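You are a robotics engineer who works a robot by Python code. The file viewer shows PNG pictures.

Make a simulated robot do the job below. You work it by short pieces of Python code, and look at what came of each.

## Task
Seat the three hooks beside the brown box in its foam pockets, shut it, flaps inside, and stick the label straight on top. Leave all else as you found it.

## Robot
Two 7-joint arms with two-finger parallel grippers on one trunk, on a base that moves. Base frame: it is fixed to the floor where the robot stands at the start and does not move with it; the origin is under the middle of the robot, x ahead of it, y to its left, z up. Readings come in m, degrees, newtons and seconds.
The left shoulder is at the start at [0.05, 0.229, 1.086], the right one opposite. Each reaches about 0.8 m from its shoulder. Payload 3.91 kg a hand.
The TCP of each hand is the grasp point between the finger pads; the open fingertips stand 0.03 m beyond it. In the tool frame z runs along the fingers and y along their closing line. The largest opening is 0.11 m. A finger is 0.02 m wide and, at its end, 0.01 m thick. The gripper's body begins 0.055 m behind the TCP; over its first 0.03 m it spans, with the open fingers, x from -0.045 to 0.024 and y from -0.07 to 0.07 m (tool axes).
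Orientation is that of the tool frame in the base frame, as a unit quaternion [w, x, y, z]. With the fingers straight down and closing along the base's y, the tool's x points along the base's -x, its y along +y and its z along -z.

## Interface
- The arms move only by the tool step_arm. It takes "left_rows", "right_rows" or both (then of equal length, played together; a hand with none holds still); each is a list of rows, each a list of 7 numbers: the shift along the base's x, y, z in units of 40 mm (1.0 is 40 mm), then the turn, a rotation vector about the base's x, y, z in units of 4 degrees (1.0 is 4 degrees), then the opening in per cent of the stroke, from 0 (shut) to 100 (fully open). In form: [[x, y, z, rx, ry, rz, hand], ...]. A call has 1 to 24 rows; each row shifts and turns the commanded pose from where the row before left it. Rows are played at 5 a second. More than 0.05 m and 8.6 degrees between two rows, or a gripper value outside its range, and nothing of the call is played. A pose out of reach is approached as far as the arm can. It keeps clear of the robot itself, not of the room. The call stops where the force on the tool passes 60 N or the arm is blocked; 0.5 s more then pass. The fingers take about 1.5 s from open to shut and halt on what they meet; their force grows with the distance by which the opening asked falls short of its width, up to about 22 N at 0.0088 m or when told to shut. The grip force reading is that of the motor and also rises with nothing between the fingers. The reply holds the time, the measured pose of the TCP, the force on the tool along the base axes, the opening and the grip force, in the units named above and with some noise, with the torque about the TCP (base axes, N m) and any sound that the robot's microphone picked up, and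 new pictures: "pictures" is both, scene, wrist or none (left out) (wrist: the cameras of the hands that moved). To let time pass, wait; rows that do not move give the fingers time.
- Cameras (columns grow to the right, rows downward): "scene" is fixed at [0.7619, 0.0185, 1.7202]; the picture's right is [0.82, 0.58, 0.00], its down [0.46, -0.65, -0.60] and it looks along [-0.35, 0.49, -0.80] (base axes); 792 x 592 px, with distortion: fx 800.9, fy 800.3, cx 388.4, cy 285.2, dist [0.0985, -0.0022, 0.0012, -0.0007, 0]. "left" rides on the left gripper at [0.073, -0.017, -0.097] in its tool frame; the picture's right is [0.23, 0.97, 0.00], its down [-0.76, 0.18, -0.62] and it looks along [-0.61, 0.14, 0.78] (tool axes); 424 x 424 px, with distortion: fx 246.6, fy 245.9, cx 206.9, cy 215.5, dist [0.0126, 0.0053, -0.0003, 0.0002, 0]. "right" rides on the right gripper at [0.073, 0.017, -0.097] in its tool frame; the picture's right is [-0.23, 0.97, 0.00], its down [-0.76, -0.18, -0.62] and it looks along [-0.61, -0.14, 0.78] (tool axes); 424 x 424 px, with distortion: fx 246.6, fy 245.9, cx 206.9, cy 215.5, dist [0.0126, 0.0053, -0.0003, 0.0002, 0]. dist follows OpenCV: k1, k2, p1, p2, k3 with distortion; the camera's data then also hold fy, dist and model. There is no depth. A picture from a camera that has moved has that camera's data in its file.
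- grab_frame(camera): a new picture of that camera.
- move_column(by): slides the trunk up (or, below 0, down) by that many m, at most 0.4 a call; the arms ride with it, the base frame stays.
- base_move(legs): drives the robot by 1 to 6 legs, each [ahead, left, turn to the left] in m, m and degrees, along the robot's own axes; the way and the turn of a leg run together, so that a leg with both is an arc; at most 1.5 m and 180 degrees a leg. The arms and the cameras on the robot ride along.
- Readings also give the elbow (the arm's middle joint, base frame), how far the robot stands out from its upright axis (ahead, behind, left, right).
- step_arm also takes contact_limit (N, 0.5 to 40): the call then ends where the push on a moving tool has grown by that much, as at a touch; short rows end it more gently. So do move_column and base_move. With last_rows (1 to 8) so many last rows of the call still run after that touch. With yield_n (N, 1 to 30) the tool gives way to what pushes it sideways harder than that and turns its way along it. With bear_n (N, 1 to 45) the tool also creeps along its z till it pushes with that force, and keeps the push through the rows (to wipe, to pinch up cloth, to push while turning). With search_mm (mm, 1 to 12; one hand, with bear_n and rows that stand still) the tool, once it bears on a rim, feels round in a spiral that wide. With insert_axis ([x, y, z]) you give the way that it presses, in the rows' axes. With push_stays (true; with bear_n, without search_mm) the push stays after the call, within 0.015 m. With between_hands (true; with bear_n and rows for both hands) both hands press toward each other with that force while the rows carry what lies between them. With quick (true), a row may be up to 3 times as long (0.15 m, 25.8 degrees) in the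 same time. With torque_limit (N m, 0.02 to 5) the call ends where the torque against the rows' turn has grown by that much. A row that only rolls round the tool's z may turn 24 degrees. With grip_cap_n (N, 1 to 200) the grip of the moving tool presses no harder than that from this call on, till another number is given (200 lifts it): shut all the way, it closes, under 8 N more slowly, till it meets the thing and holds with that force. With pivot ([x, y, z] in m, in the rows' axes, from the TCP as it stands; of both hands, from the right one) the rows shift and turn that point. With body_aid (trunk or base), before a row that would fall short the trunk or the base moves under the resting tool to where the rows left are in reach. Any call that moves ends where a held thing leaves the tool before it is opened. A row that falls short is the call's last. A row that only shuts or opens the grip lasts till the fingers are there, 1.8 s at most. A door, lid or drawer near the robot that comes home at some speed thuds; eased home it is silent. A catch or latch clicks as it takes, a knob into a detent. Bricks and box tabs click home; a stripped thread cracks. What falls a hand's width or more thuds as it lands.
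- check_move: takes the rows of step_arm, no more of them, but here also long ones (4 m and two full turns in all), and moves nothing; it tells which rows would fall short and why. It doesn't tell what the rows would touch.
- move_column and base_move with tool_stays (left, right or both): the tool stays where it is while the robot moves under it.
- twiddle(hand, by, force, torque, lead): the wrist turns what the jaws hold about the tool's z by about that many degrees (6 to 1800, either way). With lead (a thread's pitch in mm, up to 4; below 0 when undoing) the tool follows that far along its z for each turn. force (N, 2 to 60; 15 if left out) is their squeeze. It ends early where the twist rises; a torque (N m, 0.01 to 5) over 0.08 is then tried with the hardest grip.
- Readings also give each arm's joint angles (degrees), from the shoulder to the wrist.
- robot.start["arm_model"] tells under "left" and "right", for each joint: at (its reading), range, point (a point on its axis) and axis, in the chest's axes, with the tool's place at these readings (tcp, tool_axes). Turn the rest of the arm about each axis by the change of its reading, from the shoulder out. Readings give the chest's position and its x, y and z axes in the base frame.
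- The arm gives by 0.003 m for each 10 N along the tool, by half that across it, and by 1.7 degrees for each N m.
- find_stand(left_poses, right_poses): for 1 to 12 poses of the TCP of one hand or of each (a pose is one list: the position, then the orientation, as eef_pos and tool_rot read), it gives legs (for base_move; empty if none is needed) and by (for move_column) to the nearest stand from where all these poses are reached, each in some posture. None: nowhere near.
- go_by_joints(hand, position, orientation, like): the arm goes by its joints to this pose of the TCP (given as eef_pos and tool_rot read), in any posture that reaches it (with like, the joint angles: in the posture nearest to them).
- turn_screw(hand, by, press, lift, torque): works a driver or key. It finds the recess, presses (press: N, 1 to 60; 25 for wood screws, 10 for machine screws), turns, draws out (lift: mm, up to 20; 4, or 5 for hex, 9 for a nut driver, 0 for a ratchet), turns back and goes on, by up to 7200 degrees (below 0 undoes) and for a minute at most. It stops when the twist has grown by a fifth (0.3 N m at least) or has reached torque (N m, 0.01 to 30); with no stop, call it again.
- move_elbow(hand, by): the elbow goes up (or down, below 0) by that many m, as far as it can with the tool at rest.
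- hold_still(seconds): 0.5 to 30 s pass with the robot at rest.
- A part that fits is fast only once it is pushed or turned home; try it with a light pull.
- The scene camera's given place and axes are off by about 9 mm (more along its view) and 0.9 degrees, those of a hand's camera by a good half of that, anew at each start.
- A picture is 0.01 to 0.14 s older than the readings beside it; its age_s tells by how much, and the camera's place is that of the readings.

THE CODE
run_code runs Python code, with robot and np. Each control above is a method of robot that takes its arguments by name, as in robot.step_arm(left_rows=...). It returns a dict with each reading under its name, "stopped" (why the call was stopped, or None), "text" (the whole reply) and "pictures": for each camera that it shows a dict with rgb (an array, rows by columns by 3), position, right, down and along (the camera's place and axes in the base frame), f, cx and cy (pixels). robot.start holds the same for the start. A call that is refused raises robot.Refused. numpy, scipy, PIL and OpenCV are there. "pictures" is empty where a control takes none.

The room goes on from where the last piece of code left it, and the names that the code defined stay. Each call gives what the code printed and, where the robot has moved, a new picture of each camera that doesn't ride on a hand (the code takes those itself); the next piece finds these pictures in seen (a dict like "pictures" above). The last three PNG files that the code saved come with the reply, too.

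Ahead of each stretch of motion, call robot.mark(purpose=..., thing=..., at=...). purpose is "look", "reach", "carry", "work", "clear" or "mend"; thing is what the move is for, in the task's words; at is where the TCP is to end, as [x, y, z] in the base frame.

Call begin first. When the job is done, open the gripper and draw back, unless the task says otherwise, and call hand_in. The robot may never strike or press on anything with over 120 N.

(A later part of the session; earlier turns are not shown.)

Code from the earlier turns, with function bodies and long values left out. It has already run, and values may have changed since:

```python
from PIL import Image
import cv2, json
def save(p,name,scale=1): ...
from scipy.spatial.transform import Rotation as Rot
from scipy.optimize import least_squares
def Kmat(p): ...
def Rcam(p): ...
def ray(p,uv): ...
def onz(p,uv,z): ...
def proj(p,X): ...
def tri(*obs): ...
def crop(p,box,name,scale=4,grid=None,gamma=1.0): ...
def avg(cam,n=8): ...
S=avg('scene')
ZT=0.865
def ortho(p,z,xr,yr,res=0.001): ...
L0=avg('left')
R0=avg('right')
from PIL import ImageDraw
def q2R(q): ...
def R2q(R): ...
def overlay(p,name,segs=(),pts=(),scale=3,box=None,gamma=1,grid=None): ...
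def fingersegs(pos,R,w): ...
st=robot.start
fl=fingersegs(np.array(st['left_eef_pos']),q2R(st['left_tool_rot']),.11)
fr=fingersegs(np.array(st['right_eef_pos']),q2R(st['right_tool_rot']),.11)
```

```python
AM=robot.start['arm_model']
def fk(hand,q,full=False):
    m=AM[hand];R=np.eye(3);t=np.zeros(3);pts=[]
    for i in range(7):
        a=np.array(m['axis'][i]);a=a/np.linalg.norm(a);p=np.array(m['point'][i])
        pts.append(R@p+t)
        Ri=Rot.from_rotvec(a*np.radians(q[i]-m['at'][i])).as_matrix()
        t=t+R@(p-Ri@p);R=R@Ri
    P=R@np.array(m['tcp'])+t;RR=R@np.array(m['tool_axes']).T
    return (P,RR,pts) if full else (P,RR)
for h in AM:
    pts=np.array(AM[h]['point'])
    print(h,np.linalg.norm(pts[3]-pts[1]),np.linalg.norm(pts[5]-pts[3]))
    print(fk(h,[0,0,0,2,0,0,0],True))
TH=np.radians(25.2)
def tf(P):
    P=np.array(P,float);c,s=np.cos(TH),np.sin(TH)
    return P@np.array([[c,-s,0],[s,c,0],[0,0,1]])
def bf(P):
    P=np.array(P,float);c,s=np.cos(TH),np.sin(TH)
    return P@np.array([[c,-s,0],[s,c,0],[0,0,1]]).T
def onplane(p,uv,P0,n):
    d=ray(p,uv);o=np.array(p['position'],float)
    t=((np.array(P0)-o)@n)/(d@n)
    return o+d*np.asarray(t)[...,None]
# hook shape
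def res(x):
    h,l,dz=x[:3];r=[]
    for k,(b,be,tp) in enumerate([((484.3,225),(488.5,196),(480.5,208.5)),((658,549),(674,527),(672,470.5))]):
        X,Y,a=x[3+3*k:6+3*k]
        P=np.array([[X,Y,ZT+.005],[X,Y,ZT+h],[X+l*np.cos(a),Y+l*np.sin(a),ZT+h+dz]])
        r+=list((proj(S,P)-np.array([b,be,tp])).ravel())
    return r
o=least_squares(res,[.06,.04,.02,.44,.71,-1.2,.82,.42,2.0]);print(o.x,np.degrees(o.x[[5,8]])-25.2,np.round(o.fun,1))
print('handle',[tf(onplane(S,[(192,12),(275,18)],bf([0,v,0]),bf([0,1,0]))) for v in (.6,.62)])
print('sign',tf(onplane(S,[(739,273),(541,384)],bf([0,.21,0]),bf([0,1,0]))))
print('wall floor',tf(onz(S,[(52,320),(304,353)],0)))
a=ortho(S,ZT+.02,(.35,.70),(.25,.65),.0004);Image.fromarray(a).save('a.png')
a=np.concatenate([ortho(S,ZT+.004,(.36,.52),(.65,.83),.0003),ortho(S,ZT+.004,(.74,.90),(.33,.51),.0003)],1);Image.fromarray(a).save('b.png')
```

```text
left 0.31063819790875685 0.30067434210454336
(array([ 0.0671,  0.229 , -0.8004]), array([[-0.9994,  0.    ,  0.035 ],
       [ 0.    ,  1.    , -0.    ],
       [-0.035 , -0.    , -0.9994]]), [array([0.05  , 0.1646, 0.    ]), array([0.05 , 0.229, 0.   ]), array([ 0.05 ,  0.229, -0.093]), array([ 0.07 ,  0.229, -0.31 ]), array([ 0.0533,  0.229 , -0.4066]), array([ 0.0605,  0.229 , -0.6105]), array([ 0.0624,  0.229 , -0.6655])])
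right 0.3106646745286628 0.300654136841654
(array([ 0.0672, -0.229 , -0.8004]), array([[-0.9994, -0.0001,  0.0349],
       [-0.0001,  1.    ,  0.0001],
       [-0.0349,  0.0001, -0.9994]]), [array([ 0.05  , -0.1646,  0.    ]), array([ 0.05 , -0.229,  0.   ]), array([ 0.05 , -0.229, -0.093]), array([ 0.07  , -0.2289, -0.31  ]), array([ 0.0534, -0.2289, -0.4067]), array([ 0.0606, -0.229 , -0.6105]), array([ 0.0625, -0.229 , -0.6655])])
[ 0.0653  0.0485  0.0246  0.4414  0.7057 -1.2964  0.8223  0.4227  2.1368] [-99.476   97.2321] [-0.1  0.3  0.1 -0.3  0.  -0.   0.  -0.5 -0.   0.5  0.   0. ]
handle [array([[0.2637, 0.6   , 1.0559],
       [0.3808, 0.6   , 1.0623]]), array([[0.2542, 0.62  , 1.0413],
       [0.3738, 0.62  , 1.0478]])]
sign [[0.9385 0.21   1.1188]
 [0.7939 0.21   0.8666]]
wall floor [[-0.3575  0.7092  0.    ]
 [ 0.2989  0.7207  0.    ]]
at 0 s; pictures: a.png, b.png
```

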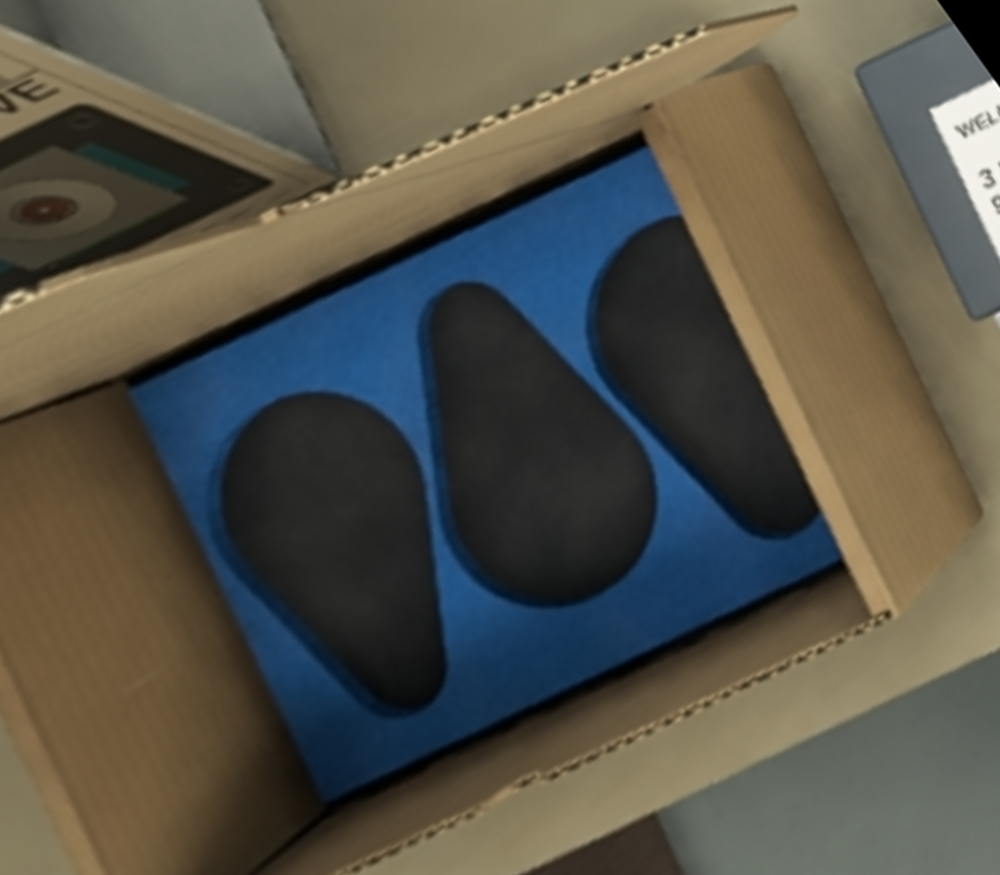

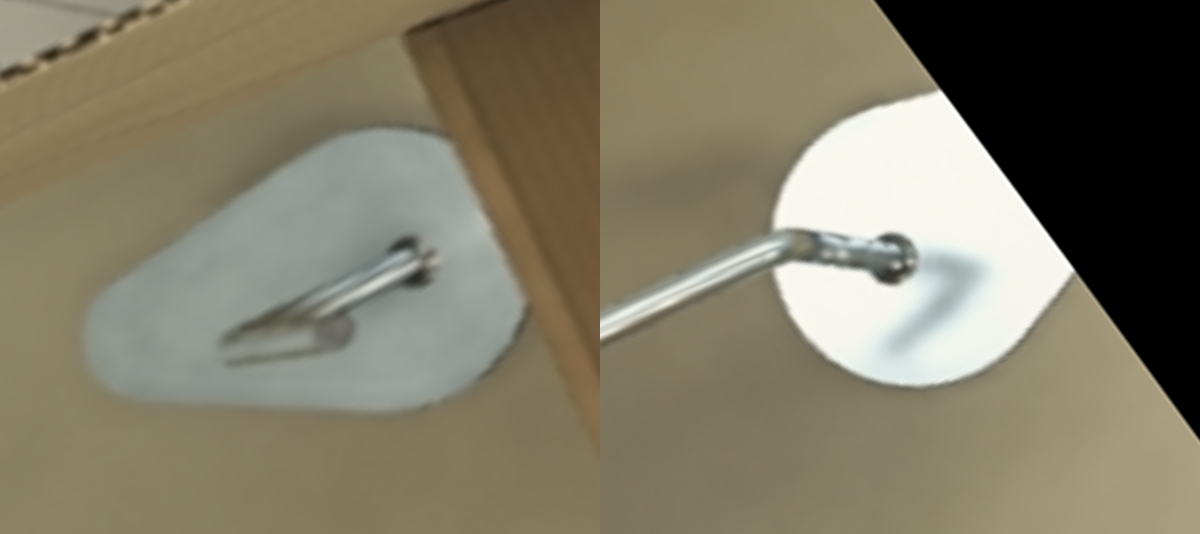

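```python
def sym(uvL,uvR,vc=0.179):
    f=lambda x:np.r_[proj(S,bf([x[0],vc+x[2],x[1]]))-uvL,proj(S,bf([x[0],vc-x[2],x[1]]))-uvR]
    o=least_squares(f,[.76,1.1,.15]);return o.x,o.fun.round(1)
print(tf(onz(S,[(305.3,445.5),(506,479),(527.5,245),(363,224.5)],.977)))
print('wing top',sym((555,92),(522,510)))
print('flap top',sym((569,75),(552,301)))
print(tf(onplane(S,(537.5,362),bf([0,.04,0]),bf([0,1,0]))), tf(onplane(S,(511,543),bf([0,-.03,0]),bf([0,1,0]))))
for x in (0.3,0.25,0.2,0.15):
    d=(np.array([x,-0.05,0.85])-np.array(st['right_eef_pos']))/0.04
    r=robot.check_move(right_rows=[[*d,0,0,90/4,100]])
    print(x,r['text'][:600])
def Rdown(az,tilt=0):
    # az: table-frame azimuth (deg) that the hand 'faces' (-tool x); tilt: fingers swing toward that azimuth
    return (Rot.from_euler('z',az+np.degrees(TH),degrees=True)*Rot.from_euler('y',-tilt,degrees=True)).as_matrix()@np.diag([-1,1,-1.])
r=robot.find_stand(left_poses=[[*bf([.70,.456,.93]),*R2q(Rdown(-99))]],right_poses=[[*bf([.924,.032,.93]),*R2q(Rdown(97))]])
print(r['text'])
```

```text
[[0.5526 0.0306 0.977 ]
 [0.7539 0.0305 0.977 ]
 [0.7539 0.3328 0.977 ]
 [0.5524 0.3306 0.977 ]]
wing top (array([0.7554, 1.1356, 0.2428]), array([ 0.3,  0. , -0.2, -0. ]))
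flap top (array([0.7548, 1.2472, 0.1291]), array([-0.4, -0. ,  0.3,  0. ]))
[0.7547 0.04   1.1789] [ 0.7636 -0.03    0.9752]
0.3 every row is in reach
0.25 every row is in reach
0.2 every row is in reach
0.15 right hand would fall short: row 1 (row 1: the arm would meet the robot's body; short by 0.058 m and 14.0 degrees; no clear posture reaches the last pose from here; it does with the base -0.1 m ahead and 0.0 to the left; with body_aid the robot looks for a place from which the rows are in reach)
legs: [[0.225, 0.375, 0.0], [0.0, 0.0, 30.0]]
by: 0.0
at 0 s; pictures: scene
```

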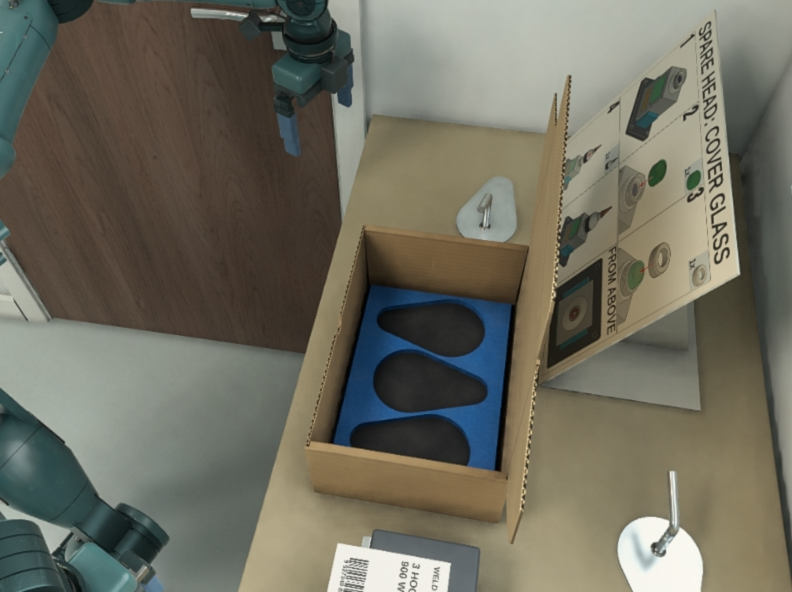

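```python
def chest_from(u,v,hd,z):
    return bf([u,v,z]),Rot.from_euler('z',hd+np.degrees(TH),degrees=True).as_matrix()
def ik(hand,P,R,chest,q0,w=0.02,elbow_z=None):
    C,RC=chest;Pl=RC.T@(np.array(P)-C);Rl=RC.T@R
    rg=np.array(AM[hand]['range'],float);q0=np.clip(np.array(q0,float),rg[:,0]+.5,rg[:,1]-.5)
    def f(q):
        p,r,pts=fk(hand,q,True)
        e=[(p-Pl)*1000,Rot.from_matrix(r@Rl.T).as_rotvec()*300,w*(q-q0)]
        if elbow_z is not None: e.append([(pts[3][2]+C[2]-elbow_z)*100])
        return np.concatenate(e)
    o=least_squares(f,q0,bounds=(rg[:,0],rg[:,1]))
    pts=[C+RC@p for p in fk(hand,o.x,True)[2]]
    return o.x,np.linalg.norm(o.fun[:6]),tf(pts[3]),tf(pts[5])
seqL=[((.64,.45,1.08),-60,18),((.70,.45,.928),-99.5,18),((.64,.45,1.08),-70,18),((.67,.265,1.08),0,18),((.67,.265,.94),0,18)]
seqR=[((.72,-.22,1.1),50,18),((.88,-.08,1.02),97,18),((.924,.032,.928),97,18),((.85,-.17,1.0),80,18),((.68,-.15,1.08),40,18),((.67,.095,1.08),0,18),((.67,.095,.94),0,18),((.635,.18,1.08),0,10),((.635,.18,.94),0,10)]
for stand in [(.29,0.02,22,1.24),(.33,.05,0,1.24)]:
    ch=chest_from(*stand);print(stand)
    for h,seq in (('left',seqL),('right',seqR)):
        q=[45,45,-45,80,60,-80,0]
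        for P,az,t in seq:
            q,e,el,wr=ik(h,bf(P),Rdown(az,t),ch,q)
            print(h,P,q.round(0),round(e,1),el.round(3),wr.round(3))
```

```text
(0.29, 0.02, 22, 1.24)
left (0.64, 0.45, 1.08) [  57.   50.  -39.   96.   84. -103.  -45.] 0.0 [0.337 0.532 1.14 ] [0.611 0.501 1.261]
left (0.7, 0.45, 0.928) [  58.   33.  -53.   63.   76.  -96. -100.] 0.0 [0.41  0.482 1.107] [0.71  0.508 1.109]
left (0.64, 0.45, 1.08) [  60.   49.  -42.   93.   87. -104.  -55.] 0.0 [0.343 0.532 1.146] [0.62  0.505 1.261]
left (0.67, 0.265, 1.08) [  55.   22.  -45.  115.   52. -115.   42.] 0.0 [0.442 0.44  1.084] [0.611 0.265 1.261]
left (0.67, 0.265, 0.94) [ 41.  27. -55. 111.  39. -95.  38.] 0.0 [0.384 0.441 1.034] [0.611 0.265 1.121]
right (0.72, -0.22, 1.1) [ 61. 109. -57. 133. 101. -69.  -2.] 0.0 [ 0.469 -0.476  1.291] [ 0.682 -0.265  1.281]
right (0.88, -0.08, 1.02) [ 69.  59. -67.  88.  93. -82. -49.] 0.0 [ 0.673 -0.348  1.184] [ 0.887 -0.138  1.201]
right (0.924, 0.032, 0.928) [ 67.  35. -72.  61.  86. -74. -53.] 0.0 [ 0.712 -0.229  1.142] [ 0.931 -0.026  1.109]
right (0.85, -0.17, 1.0) [ 64.  77. -70.  99.  95. -71. -39.] 0.0 [ 0.61  -0.419  1.207] [ 0.84  -0.228  1.181]
right (0.68, -0.15, 1.08) [ 67.  96. -62. 144.  87. -76.  31.] 10.5 [ 0.529 -0.465  1.255] [ 0.647 -0.189  1.262]
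right (0.67, 0.095, 1.08) [  81.   25.  -77.  122.   71. -110.  113.] 0.0 [ 0.73  -0.174  1.197] [0.611 0.095 1.261]
right (0.67, 0.095, 0.94) [ 68.  27. -91. 118.  51. -96. 113.] 0.0 [ 0.713 -0.188  1.132] [0.611 0.095 1.121]
right (0.635, 0.18, 1.08) [  80.    9.  -75.  106.   74. -109.  114.] 0.0 [ 0.717 -0.087  1.191] [0.602 0.18  1.267]
right (0.635, 0.18, 0.94) [ 68.  11. -89. 103.  59. -96. 112.] 0.0 [ 0.702 -0.103  1.126] [0.602 0.18  1.127]
(0.33, 0.05, 0, 1.24)
left (0.64, 0.45, 1.08) [ 60. 107. -61. 124. 109. -72. -43.] 0.0 [0.322 0.581 1.285] [0.611 0.501 1.261]
left (0.7, 0.45, 0.928) [ 51.  81. -70. 100. 100. -70. -87.] 0.0 [0.435 0.583 1.204] [0.71  0.508 1.109]
left (0.64, 0.45, 1.08) [ 59. 105. -60. 122. 111. -75. -54.] 0.0 [0.33  0.583 1.281] [0.62  0.505 1.261]
left (0.67, 0.265, 1.08) [ 68.  63. -61. 143.  74. -99.  74.] 0.0 [0.531 0.546 1.191] [0.611 0.265 1.261]
left (0.67, 0.265, 0.94) [ 50.  63. -76. 137.  45. -83.  74.] 0.0 [0.506 0.546 1.142] [0.611 0.265 1.121]
right (0.72, -0.22, 1.1) [ 48.  68. -33. 125.  88. -94.  -1.] 0.0 [ 0.485 -0.462  1.168] [ 0.682 -0.265  1.281]
right (0.88, -0.08, 1.02) [ 65.  26. -55.  74.  77. -96. -57.] 0.0 [ 0.644 -0.301  1.131] [ 0.887 -0.138  1.201]
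right (0.924, 0.032, 0.928) [ 67.   2. -61.  40.  70. -81. -66.] 0.0 [ 0.669 -0.173  1.127] [ 0.931 -0.026  1.109]
right (0.85, -0.17, 1.0) [ 57.  43. -50.  88.  78. -91. -44.] 0.0 [ 0.586 -0.377  1.119] [ 0.84  -0.228  1.181]
right (0.68, -0.15, 1.08) [ 51.  60. -41. 138.  78. -97.  27.] 0.0 [ 0.519 -0.44   1.146] [ 0.635 -0.188  1.261]
right (0.67, 0.095, 1.08) [  74.    4.  -74.  116.   62. -115.  101.] 0.0 [ 0.68  -0.179  1.158] [0.611 0.095 1.261]
right (0.67, 0.095, 0.94) [ 63.   8. -90. 111.  46. -99.  99.] 0.0 [ 0.656 -0.202  1.098] [0.611 0.095 1.121]
right (0.635, 0.18, 1.08) [  73.  -13.  -73.  100.   65. -115.  103.] 0.0 [ 0.667 -0.092  1.157] [0.602 0.18  1.267]
right (0.635, 0.18, 0.94) [ 62.  -8. -89.  96.  53. -99. 101.] 0.0 [ 0.649 -0.116  1.097] [0.602 0.18  1.127]
at 0 s; pictures: none, as the robot has not moved
```

```python
from scipy.interpolate import PchipInterpolator, CubicSpline
ST=dict(robot.start)
VIEWS={}
def upd(r):
    global ST
    ST.update({k:v for k,v in r.items() if k not in('pictures',)})
    return r
def pose(h): return np.array(ST[h+'_eef_pos'],float),q2R(ST[h+'_tool_rot'])
def show(r=None,hands=('left','right')):
    if r is not None:
        upd(r); print('stopped:',r['stopped'],'t',r.get('time'))
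        ex={k:v for k,v in r.items() if k not in robot.start}
        if ex: print(ex)
    for h in hands:
        P,R=pose(h)
        print(h,'uvz',tf(P).round(4),'z',tf(R[:,2]).round(3),'y',tf(R[:,1]).round(3),'w',ST[h+'_gripper_width'],'gf',ST[h+'_finger_force'],'F',tf(ST[h+'_contact_force']).round(1),'\n    q',ST[h+'_joint angles'],'elbow',tf(ST[h+'_elbow']).round(3))
def snap(name,cam,n=6):
    p=avg(cam,n);p['cam']=cam
    p['hands']={h:(*pose(h),ST[h+'_gripper_width']) for h in('left','right')}
    VIEWS[name]=p;return p
for n,p,c in(('S0',S,'scene'),('L0',L0,'left'),('R0',R0,'right')):
    p['cam']=c;p['hands']={h:(*pose(h),ST[h+'_gripper_width']) for h in('left','right')};VIEWS[n]=p
robot.mark(purpose='reach',thing='hooks',at=[0.4804,0.0111,1.175])
r=robot.move_column(by=0.155);show(r);print(r['text'])
save(snap('L1','left'),'a.png',2);save(snap('R1','right'),'b.png',2);snap('S1','scene');
```

```text
stopped: None t 2.4
left uvz [0.4638 0.5237 1.1275] z [ 0.  0. -1.] y [0.426 0.905 0.   ] w 0.1098 gf 0.0 F [ 0.5 -0.2 -0.6] 
    q [57.3, 118.8, -63.3, 86.8, 105.2, -88.3, -28.6] elbow [0.166 0.486 1.319]
right uvz [ 0.4398 -0.1955  1.1741] z [ 0.  0. -1.] y [0.428 0.904 0.   ] w 0.1101 gf 0.0 F [0.3 0.7 0.2] 
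    q [88.2, 4.5, -63.1, 75.1, 80.7, -115.2, 68.2] elbow [ 0.226 -0.367  1.241]
time: 2.4
left_eef_pos: [0.1967, 0.6713, 1.1275]
left_tool_rot: [0.0, 0.0, 1.0, 0.0]
left_contact_force: [0.5, 0.0, -0.6]
left_wrist_torque: [-0.01, 0.03, -0.02]
left_gripper_width: 0.1098
left_finger_force: 0.0
left_joint angles: [57.3, 118.8, -63.3, 86.8, 105.2, -88.3, -28.6]
left_elbow: [-0.057, 0.5102, 1.3193]
right_eef_pos: [0.4812, 0.0104, 1.1741]
right_tool_rot: [0.0, 0.001, 1.0, 0.0]
right_contact_force: [0.0, 0.8, 0.2]
right_wrist_torque: [-0.02, -0.01, -0.01]
right_gripper_width: 0.1101
right_finger_force: 0.0
right_joint angles: [88.2, 4.5, -63.1, 75.1, 80.7, -115.2, 68.2]
right_elbow: [0.3609, -0.2362, 1.2411]
trunk travel left (down, up): [-0.461, 0.042]
robot x, y, heading: [0.0004, -0.0002, -0.0]
stands out: [0.526, 0.295, 0.74, 0.304]
chest position: [0.0, 0.0006, 1.2411]
chest axes: [[1.0, 0.0, -0.0001], [0.0, 1.0, -0.0001], [0.0001, 0.0001, 1.0]]
at 2 s; pictures: scene, a.png, b.png
```

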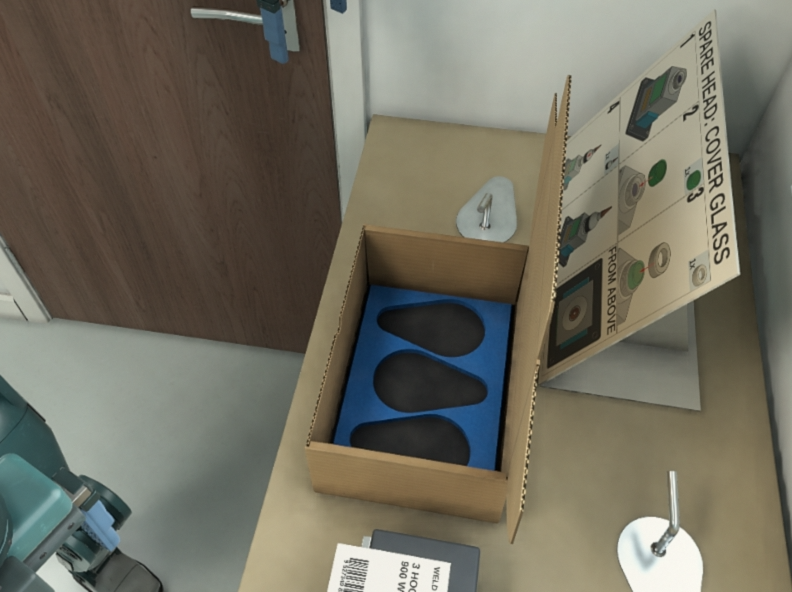

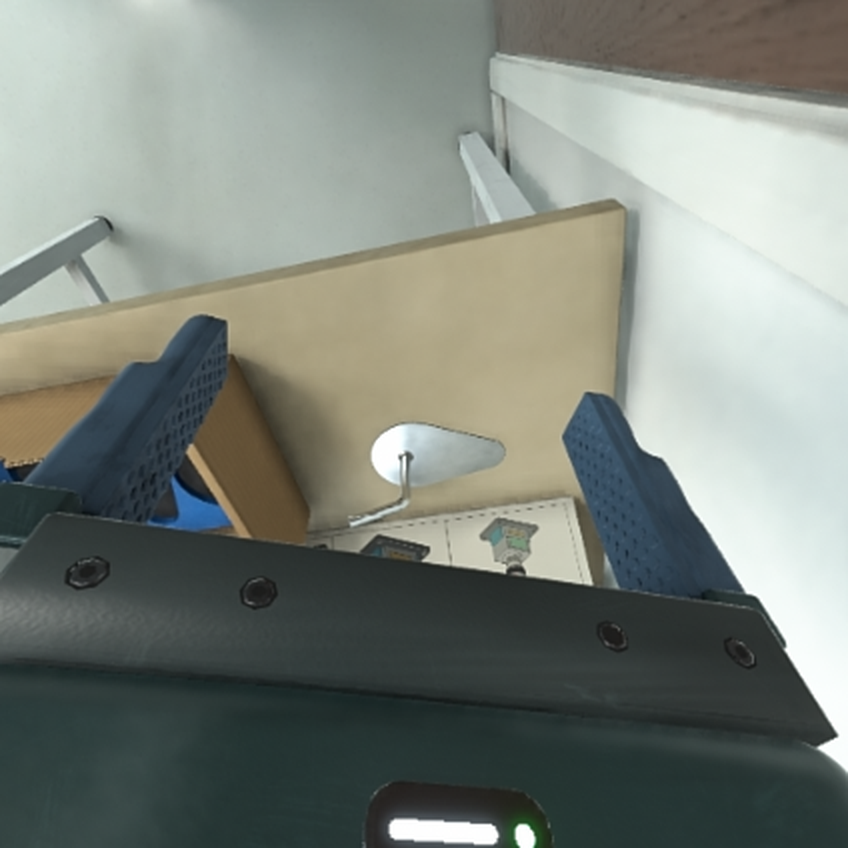

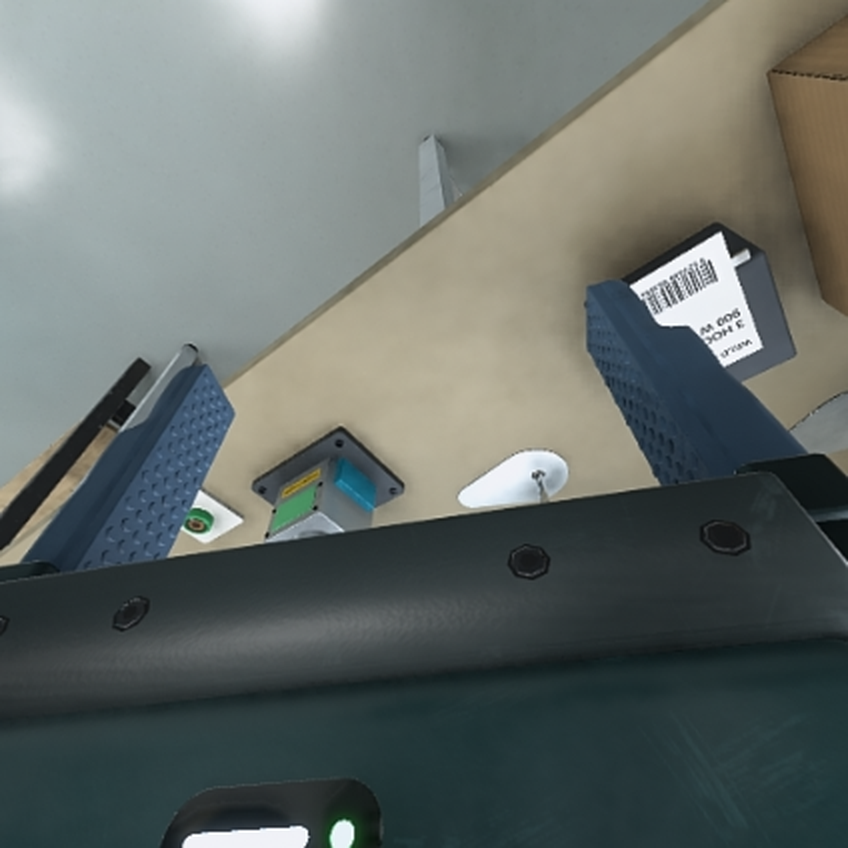

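```python
V=VIEWS
print('hook3',tf(onz(V['R1'],(269,237),ZT)),'head',tf(onz(V['R1'],[(170,213),(202,244),(126,242)],ZT)))
print('legs',tf(onz(V['R1'],[(216,68),(96,174),(72,181)],0)),tf(onz(V['L1'],[(52,112),(235,67)],0)))
crop(V['L1'],(60,90,330,300),'a.png',5,10)
crop(V['R1'],(280,0,424,240),'b.png',6,10)
crop(V['R1'],(80,190,300,280),'c.png',6,10)
```

```text
hook3 [ 0.7731 -0.2789  0.865 ] head [[ 0.5833 -0.4067  0.865 ]
 [ 0.6962 -0.4121  0.865 ]
 [ 0.5821 -0.5451  0.865 ]]
legs [[ 0.5439 -0.2244  0.    ]
 [ 0.5369 -1.0906  0.    ]
 [ 0.4782 -1.2407  0.    ]] [[ 0.5806 -0.2523  0.    ]
 [ 0.5761  0.6199  0.    ]]
at 2 s; pictures: a.png, b.png, c.png
```

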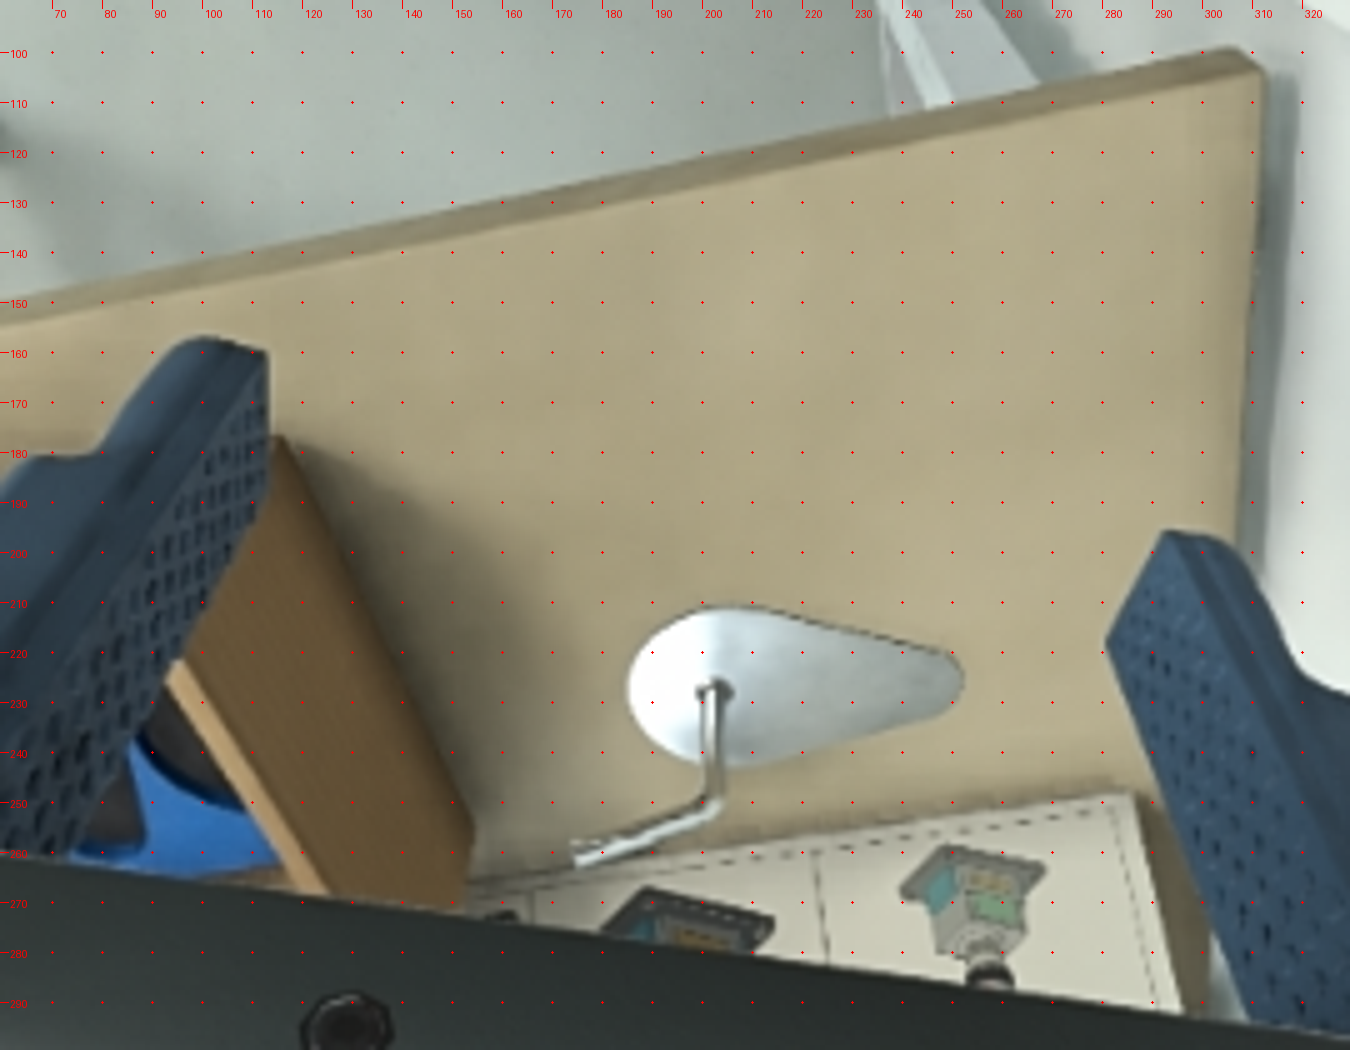

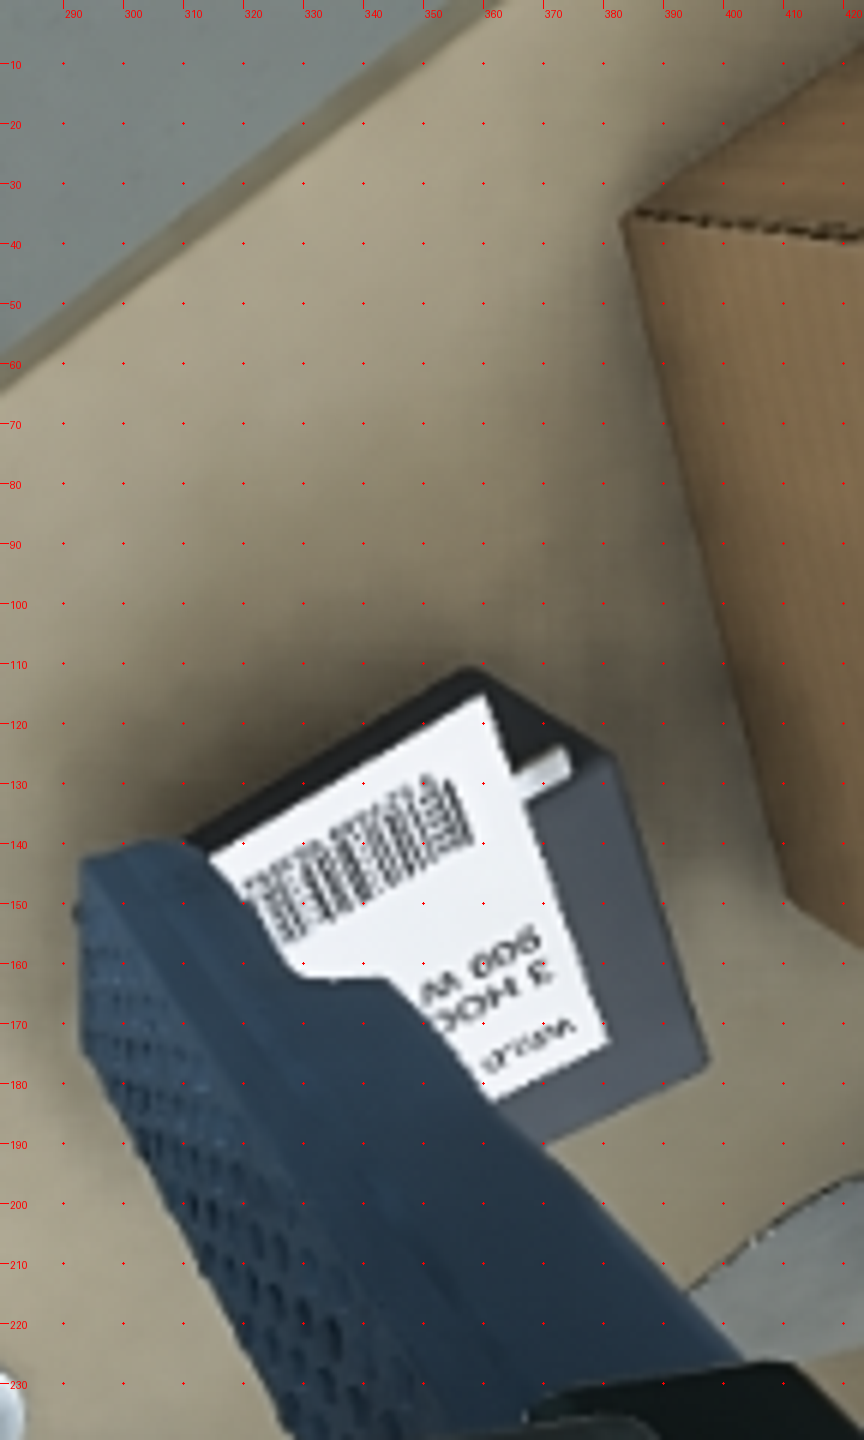

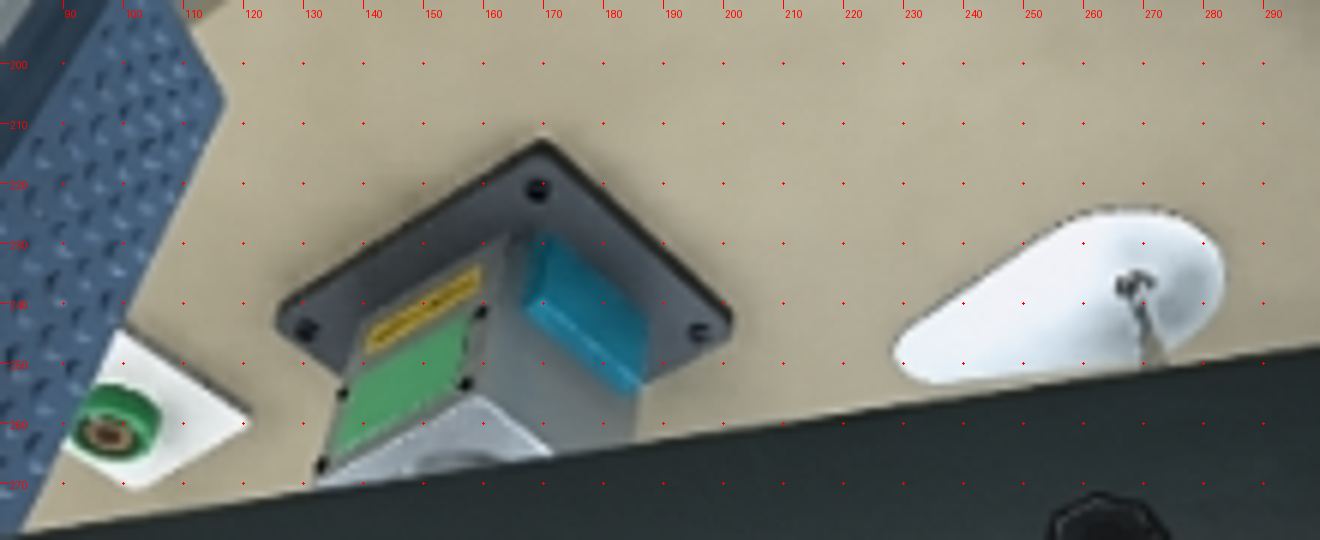

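```python
CAL={c:np.zeros(6) for c in('scene','left','right')}
def cal(p,C=None):
    c=(C or CAL)[p['cam']];R=Rcam(p)
    U,_,Vt=np.linalg.svd(R);R=U@Vt
    q=dict(p);q['position']=np.array(p['position'])+c[3:]@R
    R2=Rot.from_rotvec(c[:3]).as_matrix().T@R
    q['right'],q['down'],q['along']=R2
    return q
def W(n): return cal(VIEWS[n])
OBS={
'tc':{'S0':(372.5,114),'L0':(365.5,145.3),'L1':(312,104.5)},
'h1b':{'S0':(484.3,225),'L1':(202.5,227.7)},'h1k':{'S0':(488.5,196),'L1':(202.5,251)},'h1t':{'S0':(480.5,208.5),'L1':(174.3,260.3)},
'labFL':{'S0':(337,542.7),'R1':(360.2,115)},'labBL':{'S0':(450.5,563),'R1':(381.3,173.2)},
'dFL':{'S0':(373,528),'R1':(381.5,125)},'dBL':{'S0':(479.7,546.7),'R1':(398.3,177)},
'dFLb':{'R0':(420,149.5),'R1':(357.7,110)},
}
BOXOBS=[('S0',(-1,-1,0),(313.3,490.7)),('R1',(-1,-1,0),(383,35.5)),('S0',(1,-1,0),(497.7,522)),('R1',(1,-1,0),(411,149)),('L1',(-1,1,0),(116,176)),('L1',(1,1,0),(154.7,255)),
('S0',(-1,-1,1),(305,447)),('S0',(1,-1,1),(506.5,479.5)),('S0',(1,1,1),(529.5,245)),('S0',(-1,1,1),(362.5,224.3))]
TOOLOBS=[('L0','left',(.01,-.055,.03),(113.3,159.7)),('L0','left',(-.01,-.055,.03),(113.5,189)),('L0','left',(.01,.055,.03),(292.5,195)),('L0','left',(-.01,.055,.03),(280.7,217.7)),
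('R0','right',(.01,-.055,.03),(103,181.3)),('R0','right',(-.01,-.055,.03),(117.3,206.5)),('R0','right',(.01,.055,.03),(292.7,142.3)),('R0','right',(-.01,.055,.03),(292.8,173.5)),
('S0','left',(-.01,-.065,.03),(296.5,156.5)),('S0','left',(.01,-.065,.03),(285.3,150.8)),('S0','left',(-.01,.055,.03),(348.3,107.3)),('S0','left',(.01,.055,.03),(337.7,102))]
SCREWS=[('L0','left',-1,0,(43.3,285.5)),('L0','left',-1,1,(128.5,295.5)),('L0','left',1,1,(305.7,317.7)),('L0','left',1,0,(369.5,324.5)),('R0','right',-1,1,(65,305.7)),('R0','right',1,1,(264,280)),('R0','right',1,0,(362.3,268))]
EDGE=[('S0',(239,591)),('S0',(300,378)),('L1',(70,152.3)),('L0',(3,209.5)),('R1',(280,64)),('R1',(360,3)),('R0',(420,20.5)),('R0',(110,228.5))]
ZEQ={'tc':0,'dFLb':0}
EXTRA=[]
def boxpt(b,s):
    c,sn=np.cos(b[2]),np.sin(b[2]);du,dv=s[0]*b[3]/2,s[1]*b[4]/2
    return bf([b[0]+c*du-sn*dv,b[1]+sn*du+c*dv,b[6]+s[2]*b[5]])
def BA(verbose=True):
    global CAL,PTS,BOX,ZT
    names=list(OBS)
    P0=[tri(*[(W(v),uv) for v,uv in OBS[n].items()])[0] for n in names]
    x0=np.r_[CAL['scene'],CAL['left'],CAL['right'],[.653,.18,0,.2,.3,.112,.865],[.024,-.065,.04,.022],[.5,0],np.ravel(P0)]
    def f(x,lab=False):
        C={'scene':x[:6],'left':x[6:12],'right':x[12:18]};b=x[18:25];sc=x[25:29];e=x[29:31];P=x[31:].reshape(-1,3)
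        cache={}
        def Wv(v):
            if v not in cache: cache[v]=cal(VIEWS[v],C)
            return cache[v]
        r=[];L=[]
        def add(l,v): r.append(np.atleast_1d(v));L.append(l)
        add('prior',np.r_[x[:3]/.012,x[3:6]/[.007,.007,.012],x[6:9]/.007,x[9:12]/.004,x[12:15]/.007,x[15:18]/.004])
        for n,X in zip(names,P):
            for v,uv in OBS[n].items(): add((n,v),(proj(Wv(v),X)-uv)/.6)
            if n in ZEQ: add((n,'z'),(X[2]-b[6]-ZEQ[n])/.001)
        for v,s,uv in BOXOBS: add(('box',v,s),(proj(Wv(v),boxpt(b,s))-uv)/1.)
        for v,h,t,uv in TOOLOBS:
            p,R,w=VIEWS[v]['hands'][h];add(('tool',v,t),(proj(Wv(v),p+R@t)-uv)/1.2)
        for v,h,s,k,uv in SCREWS:
            p,R,w=VIEWS[v]['hands'][h];add(('screw',v,s,k),(proj(Wv(v),p+R@[sc[0],s*sc[2+k],sc[1]])-uv)/1.5)
        add('scx',(sc[0]-.024)/.003)
        for v,uv in EDGE:
            X=tf(onz(Wv(v),uv,b[6]));add(('edge',v),(X[0]-e[0]-e[1]*X[1])/.0015)
        for g in EXTRA: add(g.__name__,g(Wv,b,dict(zip(names,P))))
        return list(zip(L,r)) if lab else np.concatenate(r)
    o=least_squares(f,x0,loss='soft_l1',f_scale=1.5,x_scale=.01);x=o.x
    CAL={'scene':x[:6],'left':x[6:12],'right':x[12:18]};BOX=x[18:25];ZT=BOX[6];PTS=dict(zip(names,x[31:].reshape(-1,3)))
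    sd=np.sqrt(np.diag(np.linalg.pinv(o.jac.T@o.jac)))
    for c in CAL: print(c,np.degrees(CAL[c][:3]).round(2),(CAL[c][3:]*1000).round(1))
    print('box',BOX,'sd',sd[18:25],'screws',x[25:29],'edge',x[29:31])
    if verbose:
        for n in names: print(n,tf(PTS[n]))
    for l,v in f(x,True):
        if np.abs(v).max()>2: print('  res',l,v.round(1))
for n in ('L0','L1','R0','R1'):
    p=VIEWS[n];P,R,w=p['hands'][p['cam']];print(n,R.T@(p['position']-P),R.T@p['along'])
BA()
```

```text
L0 [ 0.0744 -0.016  -0.098 ] [-0.6076  0.1404  0.7818]
L1 [ 0.0709 -0.019  -0.0972] [-0.607   0.1419  0.7819]
R0 [ 0.0734  0.0165 -0.0973] [-0.6073 -0.1408  0.7819]
R1 [ 0.0724  0.0172 -0.0977] [-0.608  -0.1403  0.7815]
scene [-0.42  0.02  1.17] [6.6 1.5 0.3]
left [0.76 0.43 0.41] [-0.7 -3.4 -6.2]
right [ 0.1  -0.01 -0.68] [6.8 1.9 1.5]
box [ 0.6597  0.1858 -0.0169  0.2085  0.3074  0.1158  0.8384] sd [0.0014 0.0014 0.0038 0.0013 0.0018 0.0023 0.0016] screws [ 0.0221 -0.0629  0.0454  0.0249] edge [0.4985 0.0171]
tc [0.5101 0.674  0.8384]
h1b [0.71   0.4627 0.8395]
h1k [0.7112 0.4615 0.9029]
h1t [0.7017 0.4136 0.9272]
labFL [ 0.5999 -0.0441  0.9136]
labBL [ 0.7144 -0.0457  0.9127]
dFL [ 0.633  -0.0242  0.913 ]
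dBL [ 0.7415 -0.0246  0.9098]
dFLb [ 0.6335 -0.0236  0.8384]
at 2 s; pictures: none, as the robot has not moved
```

```python
for i in range(4):
    r=robot.grab_frame(camera='left');p=r['pictures']['left']
    print(p['position'],p['along'],r.get('left_eef_pos'),r.get('time'))
print(r.keys(),r['text'])
for h in('left','right'):
    P,R=fk(h,ST[h+'_joint angles']);print(P+ST['chest position'],ST[h+'_eef_pos'])
for n in ('L0','L1','R0','R1'): print(n,VIEWS[n]['position'])
```

```text
[0.1258 0.6523 1.2247] [ 0.607   0.1419 -0.7819] None None
[0.1258 0.6523 1.2247] [ 0.607   0.1419 -0.7819] None None
[0.1258 0.6523 1.2247] [ 0.607   0.1419 -0.7819] None None
[0.1258 0.6523 1.2247] [ 0.607   0.1419 -0.7819] None None
dict_keys(['stopped', 'text', 'taken', 'pictures']) taken
[0.1964 0.6705 1.1271] [0.1967, 0.6713, 1.1275]
[0.4808 0.0108 1.1755] [0.4812, 0.0104, 1.1741]
L0 [0.1231 0.6536 1.0699]
L1 [0.1258 0.6523 1.2247]
R0 [0.407  0.0277 1.1175]
R1 [0.4088 0.0277 1.2718]
at 2 s; pictures: none, as the robot has not moved
```

```python
CAMOFF={'left':np.array([.073,-.017,-.097]),'right':np.array([.073,.017,-.097])}
def pose(h):
    P,R=fk(h,ST[h+'_joint angles']);RC=np.array(ST['chest axes']).T
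    Pf=RC@P+ST['chest position'];Pm=np.array(ST[h+'_eef_pos'],float)
    return ((Pm+Pf)/2 if np.linalg.norm(Pm-Pf)<.005 else Pm),q2R(ST[h+'_tool_rot'])
def fixview(p):
    c=p['cam']
    if c!='scene' and 'rawpos' not in p:
        P,R,w=p['hands'][c];p['rawpos']=p['position'].copy()
        P=(2*P+(p['position']-R@CAMOFF[c]))/3
        p['hands'][c]=(P,R,w);p['position']=P+R@CAMOFF[c]
def snap(name,cam,n=6):
    p=avg(cam,n);p['cam']=cam
    p['hands']={h:(*pose(h),ST[h+'_gripper_width']) for h in('left','right')}
    fixview(p);VIEWS[name]=p;return cal(p)
for n,z in(('L0',1.0863),('L1',1.2411),('R0',1.0863),('R1',1.2411),('S0',1.0863)):
    for h in('left','right'):
        P,R,w=VIEWS[n]['hands'][h];VIEWS[n]['hands'][h]=((P+2*(np.array(AM[h]['tcp'])+[.0002,0,z]))/3,R,w)
    fixview(VIEWS[n])
BA()
print('hook2',tf(onz(W('S0'),(658,549),ZT+.003)),'hook3',tf(onz(W('R1'),[(268.5,237),(229,249)],ZT+.003)))
hb=onz(W('R1'),(165,228.5),ZT+.008);print('head',tf(hb),tf(onplane(W('R1'),(159.5,255),hb,[1,0,0])))
P,R=pose('right')
for y in (-0.05,-0.15,-0.22):
  for x in (0.24,0.21,0.18,0.15,.12):
    d=(np.array([x,y,0.78])-P)/0.04
    r=robot.check_move(right_rows=[[*d,0,0,90/4,100]])
    if 'every' not in r['text']: print(y,x,r['text'][:160]);break
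```

```text
scene [-0.48  0.05  1.1 ] [ 6.4 -0.1 -2.6]
left [0.49 0.24 0.35] [ 1.1 -4.3 -7.8]
right [-0.12  0.04 -0.61] [5.9 1.3 1. ]
box [ 0.6602  0.1858 -0.0161  0.2092  0.308   0.1164  0.8387] sd [0.0014 0.0014 0.0037 0.0013 0.0018 0.0023 0.0016] screws [ 0.0227 -0.0629  0.0452  0.0248] edge [0.4987 0.0163]
tc [0.5101 0.6746 0.8385]
h1b [0.7106 0.4636 0.8397]
h1k [0.7117 0.4625 0.9032]
h1t [0.7021 0.4144 0.9276]
labFL [ 0.6002 -0.0443  0.9133]
labBL [ 0.7152 -0.0459  0.9127]
dFL [ 0.6334 -0.0244  0.9127]
dBL [ 0.7424 -0.0247  0.9099]
dFLb [ 0.6341 -0.0241  0.8386]
hook2 [0.9344 0.0288 0.8417] hook3 [[ 0.7995 -0.2824  0.8417]
 [ 0.7761 -0.3811  0.8417]]
head [ 0.6252 -0.4565  0.8467] [ 0.6252 -0.4565  0.9284]
-0.05 0.21 right hand would fall short: row 1 (row 1: the arm would meet the robot's body; short by 0.031 m and 6.0 degrees; the last pose is in reach with the trunk moved
-0.15 0.21 right hand would fall short: row 1 (row 1: the arm would meet the robot's body; short by 0.032 m and 6.0 degrees; the last pose is in reach with the trunk moved
-0.22 0.21 right hand would fall short: row 1 (row 1: the arm would meet the robot's body; short by 0.033 m and 6.0 degrees; another posture of the arm reaches the last po
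at 2 s; pictures: scene
```

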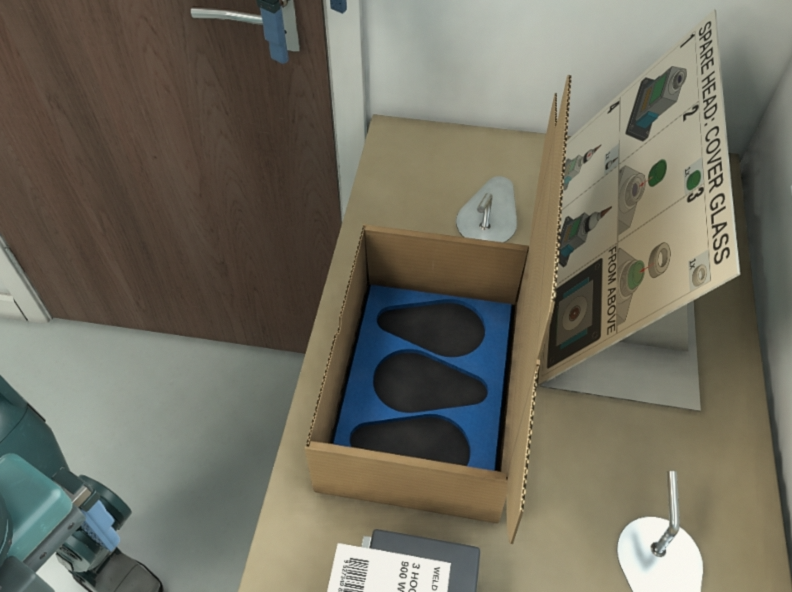

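```python
from scipy.spatial.transform import RotationSpline, Slerp
OPEN={'left':100.,'right':100.}
def curve(h,wps,start=None):
    P0,R0=start if start is not None else pose(h)
    Ps=np.array([P0]+[w[0] for w in wps]);Rs=Rot.from_matrix([R0]+[w[1] for w in wps]);G=[OPEN[h]]
    for w in wps: G.append(w[2] if len(w)>2 and w[2] is not None else G[-1])
    dl=np.maximum(np.linalg.norm(np.diff(Ps,axis=0),axis=1)/.044,np.degrees((Rs[1:]*Rs[:-1].inv()).magnitude())/7.6)+1e-3
    s=np.r_[0,np.cumsum(dl)]
    fP=PchipInterpolator(s,tf(Ps));fR=Slerp(s,Rs);fG=PchipInterpolator(s,G)
    return s[-1],lambda t:(bf(fP(t*s[-1])),fR(np.clip(t*s[-1],0,s[-1])),fG(t*s[-1]))
def ease(n,a=True,b=True):
    v=np.ones(n)
    if n>=4:
        if a: v[0]=.45;v[1]=.85
        if b: v[-1]=.35;v[-2]=.75
    return np.r_[0,np.cumsum(v)]/v.sum()
def rows_of(P,R,G):
    return np.c_[np.diff(P,axis=0)/.04,np.degrees((R[1:]*R[:-1].inv()).as_rotvec())/4,np.clip(G[1:],0,100)]
def plan(left=None,right=None,speed=1.,n=None):
    cs={h:curve(h,w) for h,w in(('left',left),('right',right)) if w}
    n=n or max(2,int(np.ceil(max(c[0] for c in cs.values())/speed+1.2)))
    while True:
        rows={h:rows_of(*c[1](ease(n))) for h,c in cs.items()}
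        if all(np.linalg.norm(r[:,:3],axis=1).max()<1.22 and np.linalg.norm(r[:,3:6],axis=1).max()<2.12 for r in rows.values()): break
        n+=1
    return rows
def check(rows):
    n=len(next(iter(rows.values())))
    if n>24:
        out={}
        for h,r in rows.items():
            k=int(np.ceil(n/24));o=[]
            for i in range(0,n,k):
                Rr=Rot.identity()
                for x in r[i:i+k]: Rr=Rot.from_rotvec(np.radians(x[3:6]*4))*Rr
                o.append([*r[i:i+k,:3].sum(0),*(np.degrees(Rr.as_rotvec())/4),r[i:i+k][-1,6]])
            out[h]=np.array(o)
        rows=out
    t=robot.check_move(**{h+'_rows':np.asarray(r).tolist() for h,r in rows.items()})['text'];print(n,'rows:',t[:900]);return 'every row' in t
def play(rows,quiet=False,**kw):
    n=len(next(iter(rows.values())));k=int(np.ceil(n/24));m=int(np.ceil(n/k))
    for i in range(0,n,m):
        r=robot.step_arm(**{h+'_rows':np.asarray(x)[i:i+m].tolist() for h,x in rows.items()},**kw);upd(r)
        for h,x in rows.items(): OPEN[h]=float(np.asarray(x)[i:i+m][-1][6])
        if r['stopped']: break
    if not quiet: show(r,list(rows))
    return r
STAND=(.28,0.,20.)
Cs,RCs=chest_from(*STAND,0)
def pre(P,R): return RCs.T@(bf(P)-Cs),RCs.T@R
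wl=pre((.60,.45,1.08),Rdown(-60,20));wr=pre((.76,-.25,1.09),Rdown(-90,0))
print(wl[0],wr[0],tf(wl[0]),tf(wr[0]))
rows=plan(left=[wl],right=[wr])
if check(rows):
    robot.mark(purpose='reach',thing='hooks',at=wl[0].tolist())
    r=play(rows);print(r['text'])
    save(snap('L2','left'),'a.png',2);save(snap('R2','right'),'b.png',2);snap('S2','scene')
```

```text
[0.4546 0.3134 1.08  ] [ 0.3655 -0.3991  1.09  ] [0.5448 0.09   1.08  ] [ 0.1608 -0.5168  1.09  ]
16 rows: every row is in reach
stopped: None t 6.0
{"left joints allow a turn about the tool's z of": [120.0, -220.0], "right joints allow a turn about the tool's z of": [30.0, -310.0]}
left uvz [0.5436 0.0885 1.081 ] z [-0.092 -0.327 -0.941] y [ 0.965 -0.263 -0.003] w 0.1098 gf 0.0 F [-0.1  0.5  0.6] 
    q [64.8, 66.1, -54.5, 100.5, 97.3, -90.7, -47.7] elbow [0.379 0.377 1.192]
right uvz [ 0.1605 -0.5169  1.0883] z [ 0.005 -0.003 -1.   ] y [ 0.707 -0.707  0.006] w 0.1101 gf 0.0 F [ 0.1 -0.2 -0.2] 
    q [90.6, 84.6, -83.3, 115.5, 93.0, -96.4, 140.9] elbow [-0.139 -0.529  1.243]
time: 6.0
left_eef_pos: [0.4538, 0.3107, 1.0812]
left_tool_rot: [0.131, 0.633, 0.754, -0.112]
left_contact_force: [-0.3, 0.4, 0.6]
left_wrist_torque: [-0.03, -0.01, 0.03]
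left_gripper_width: 0.1098
left_finger_force: 0.0
left_joint angles: [64.8, 66.1, -54.5, 100.5, 97.3, -90.7, -47.7]
left_elbow: [0.1825, 0.5029, 1.1915]
right_eef_pos: [0.3656, -0.3999, 1.0879]
right_tool_rot: [0.002, 0.818, 0.575, 0.002]
right_contact_force: [0.2, -0.1, -0.2]
right_wrist_torque: [0.0, -0.01, 0.02]
right_gripper_width: 0.1101
right_finger_force: 0.0
right_joint angles: [90.6, 84.6, -83.3, 115.5, 93.0, -96.4, 140.9]
right_elbow: [0.0996, -0.5383, 1.243]
left joints allow a turn about the tool's z of: [120.0, -220.0]
right joints allow a turn about the tool's z of: [30.0, -310.0]
trunk travel left (down, up): [-0.461, 0.042]
robot x, y, heading: [0.0004, -0.0002, -0.0]
stands out: [0.525, 0.295, 0.574, 0.597]
chest position: [-0.0001, 0.0005, 1.2406]
chest axes: [[1.0, 0.0, 0.0], [0.0, 1.0, 0.0], [0.0, 0.0, 1.0]]
at 6 s; pictures: scene, a.png, b.png
```

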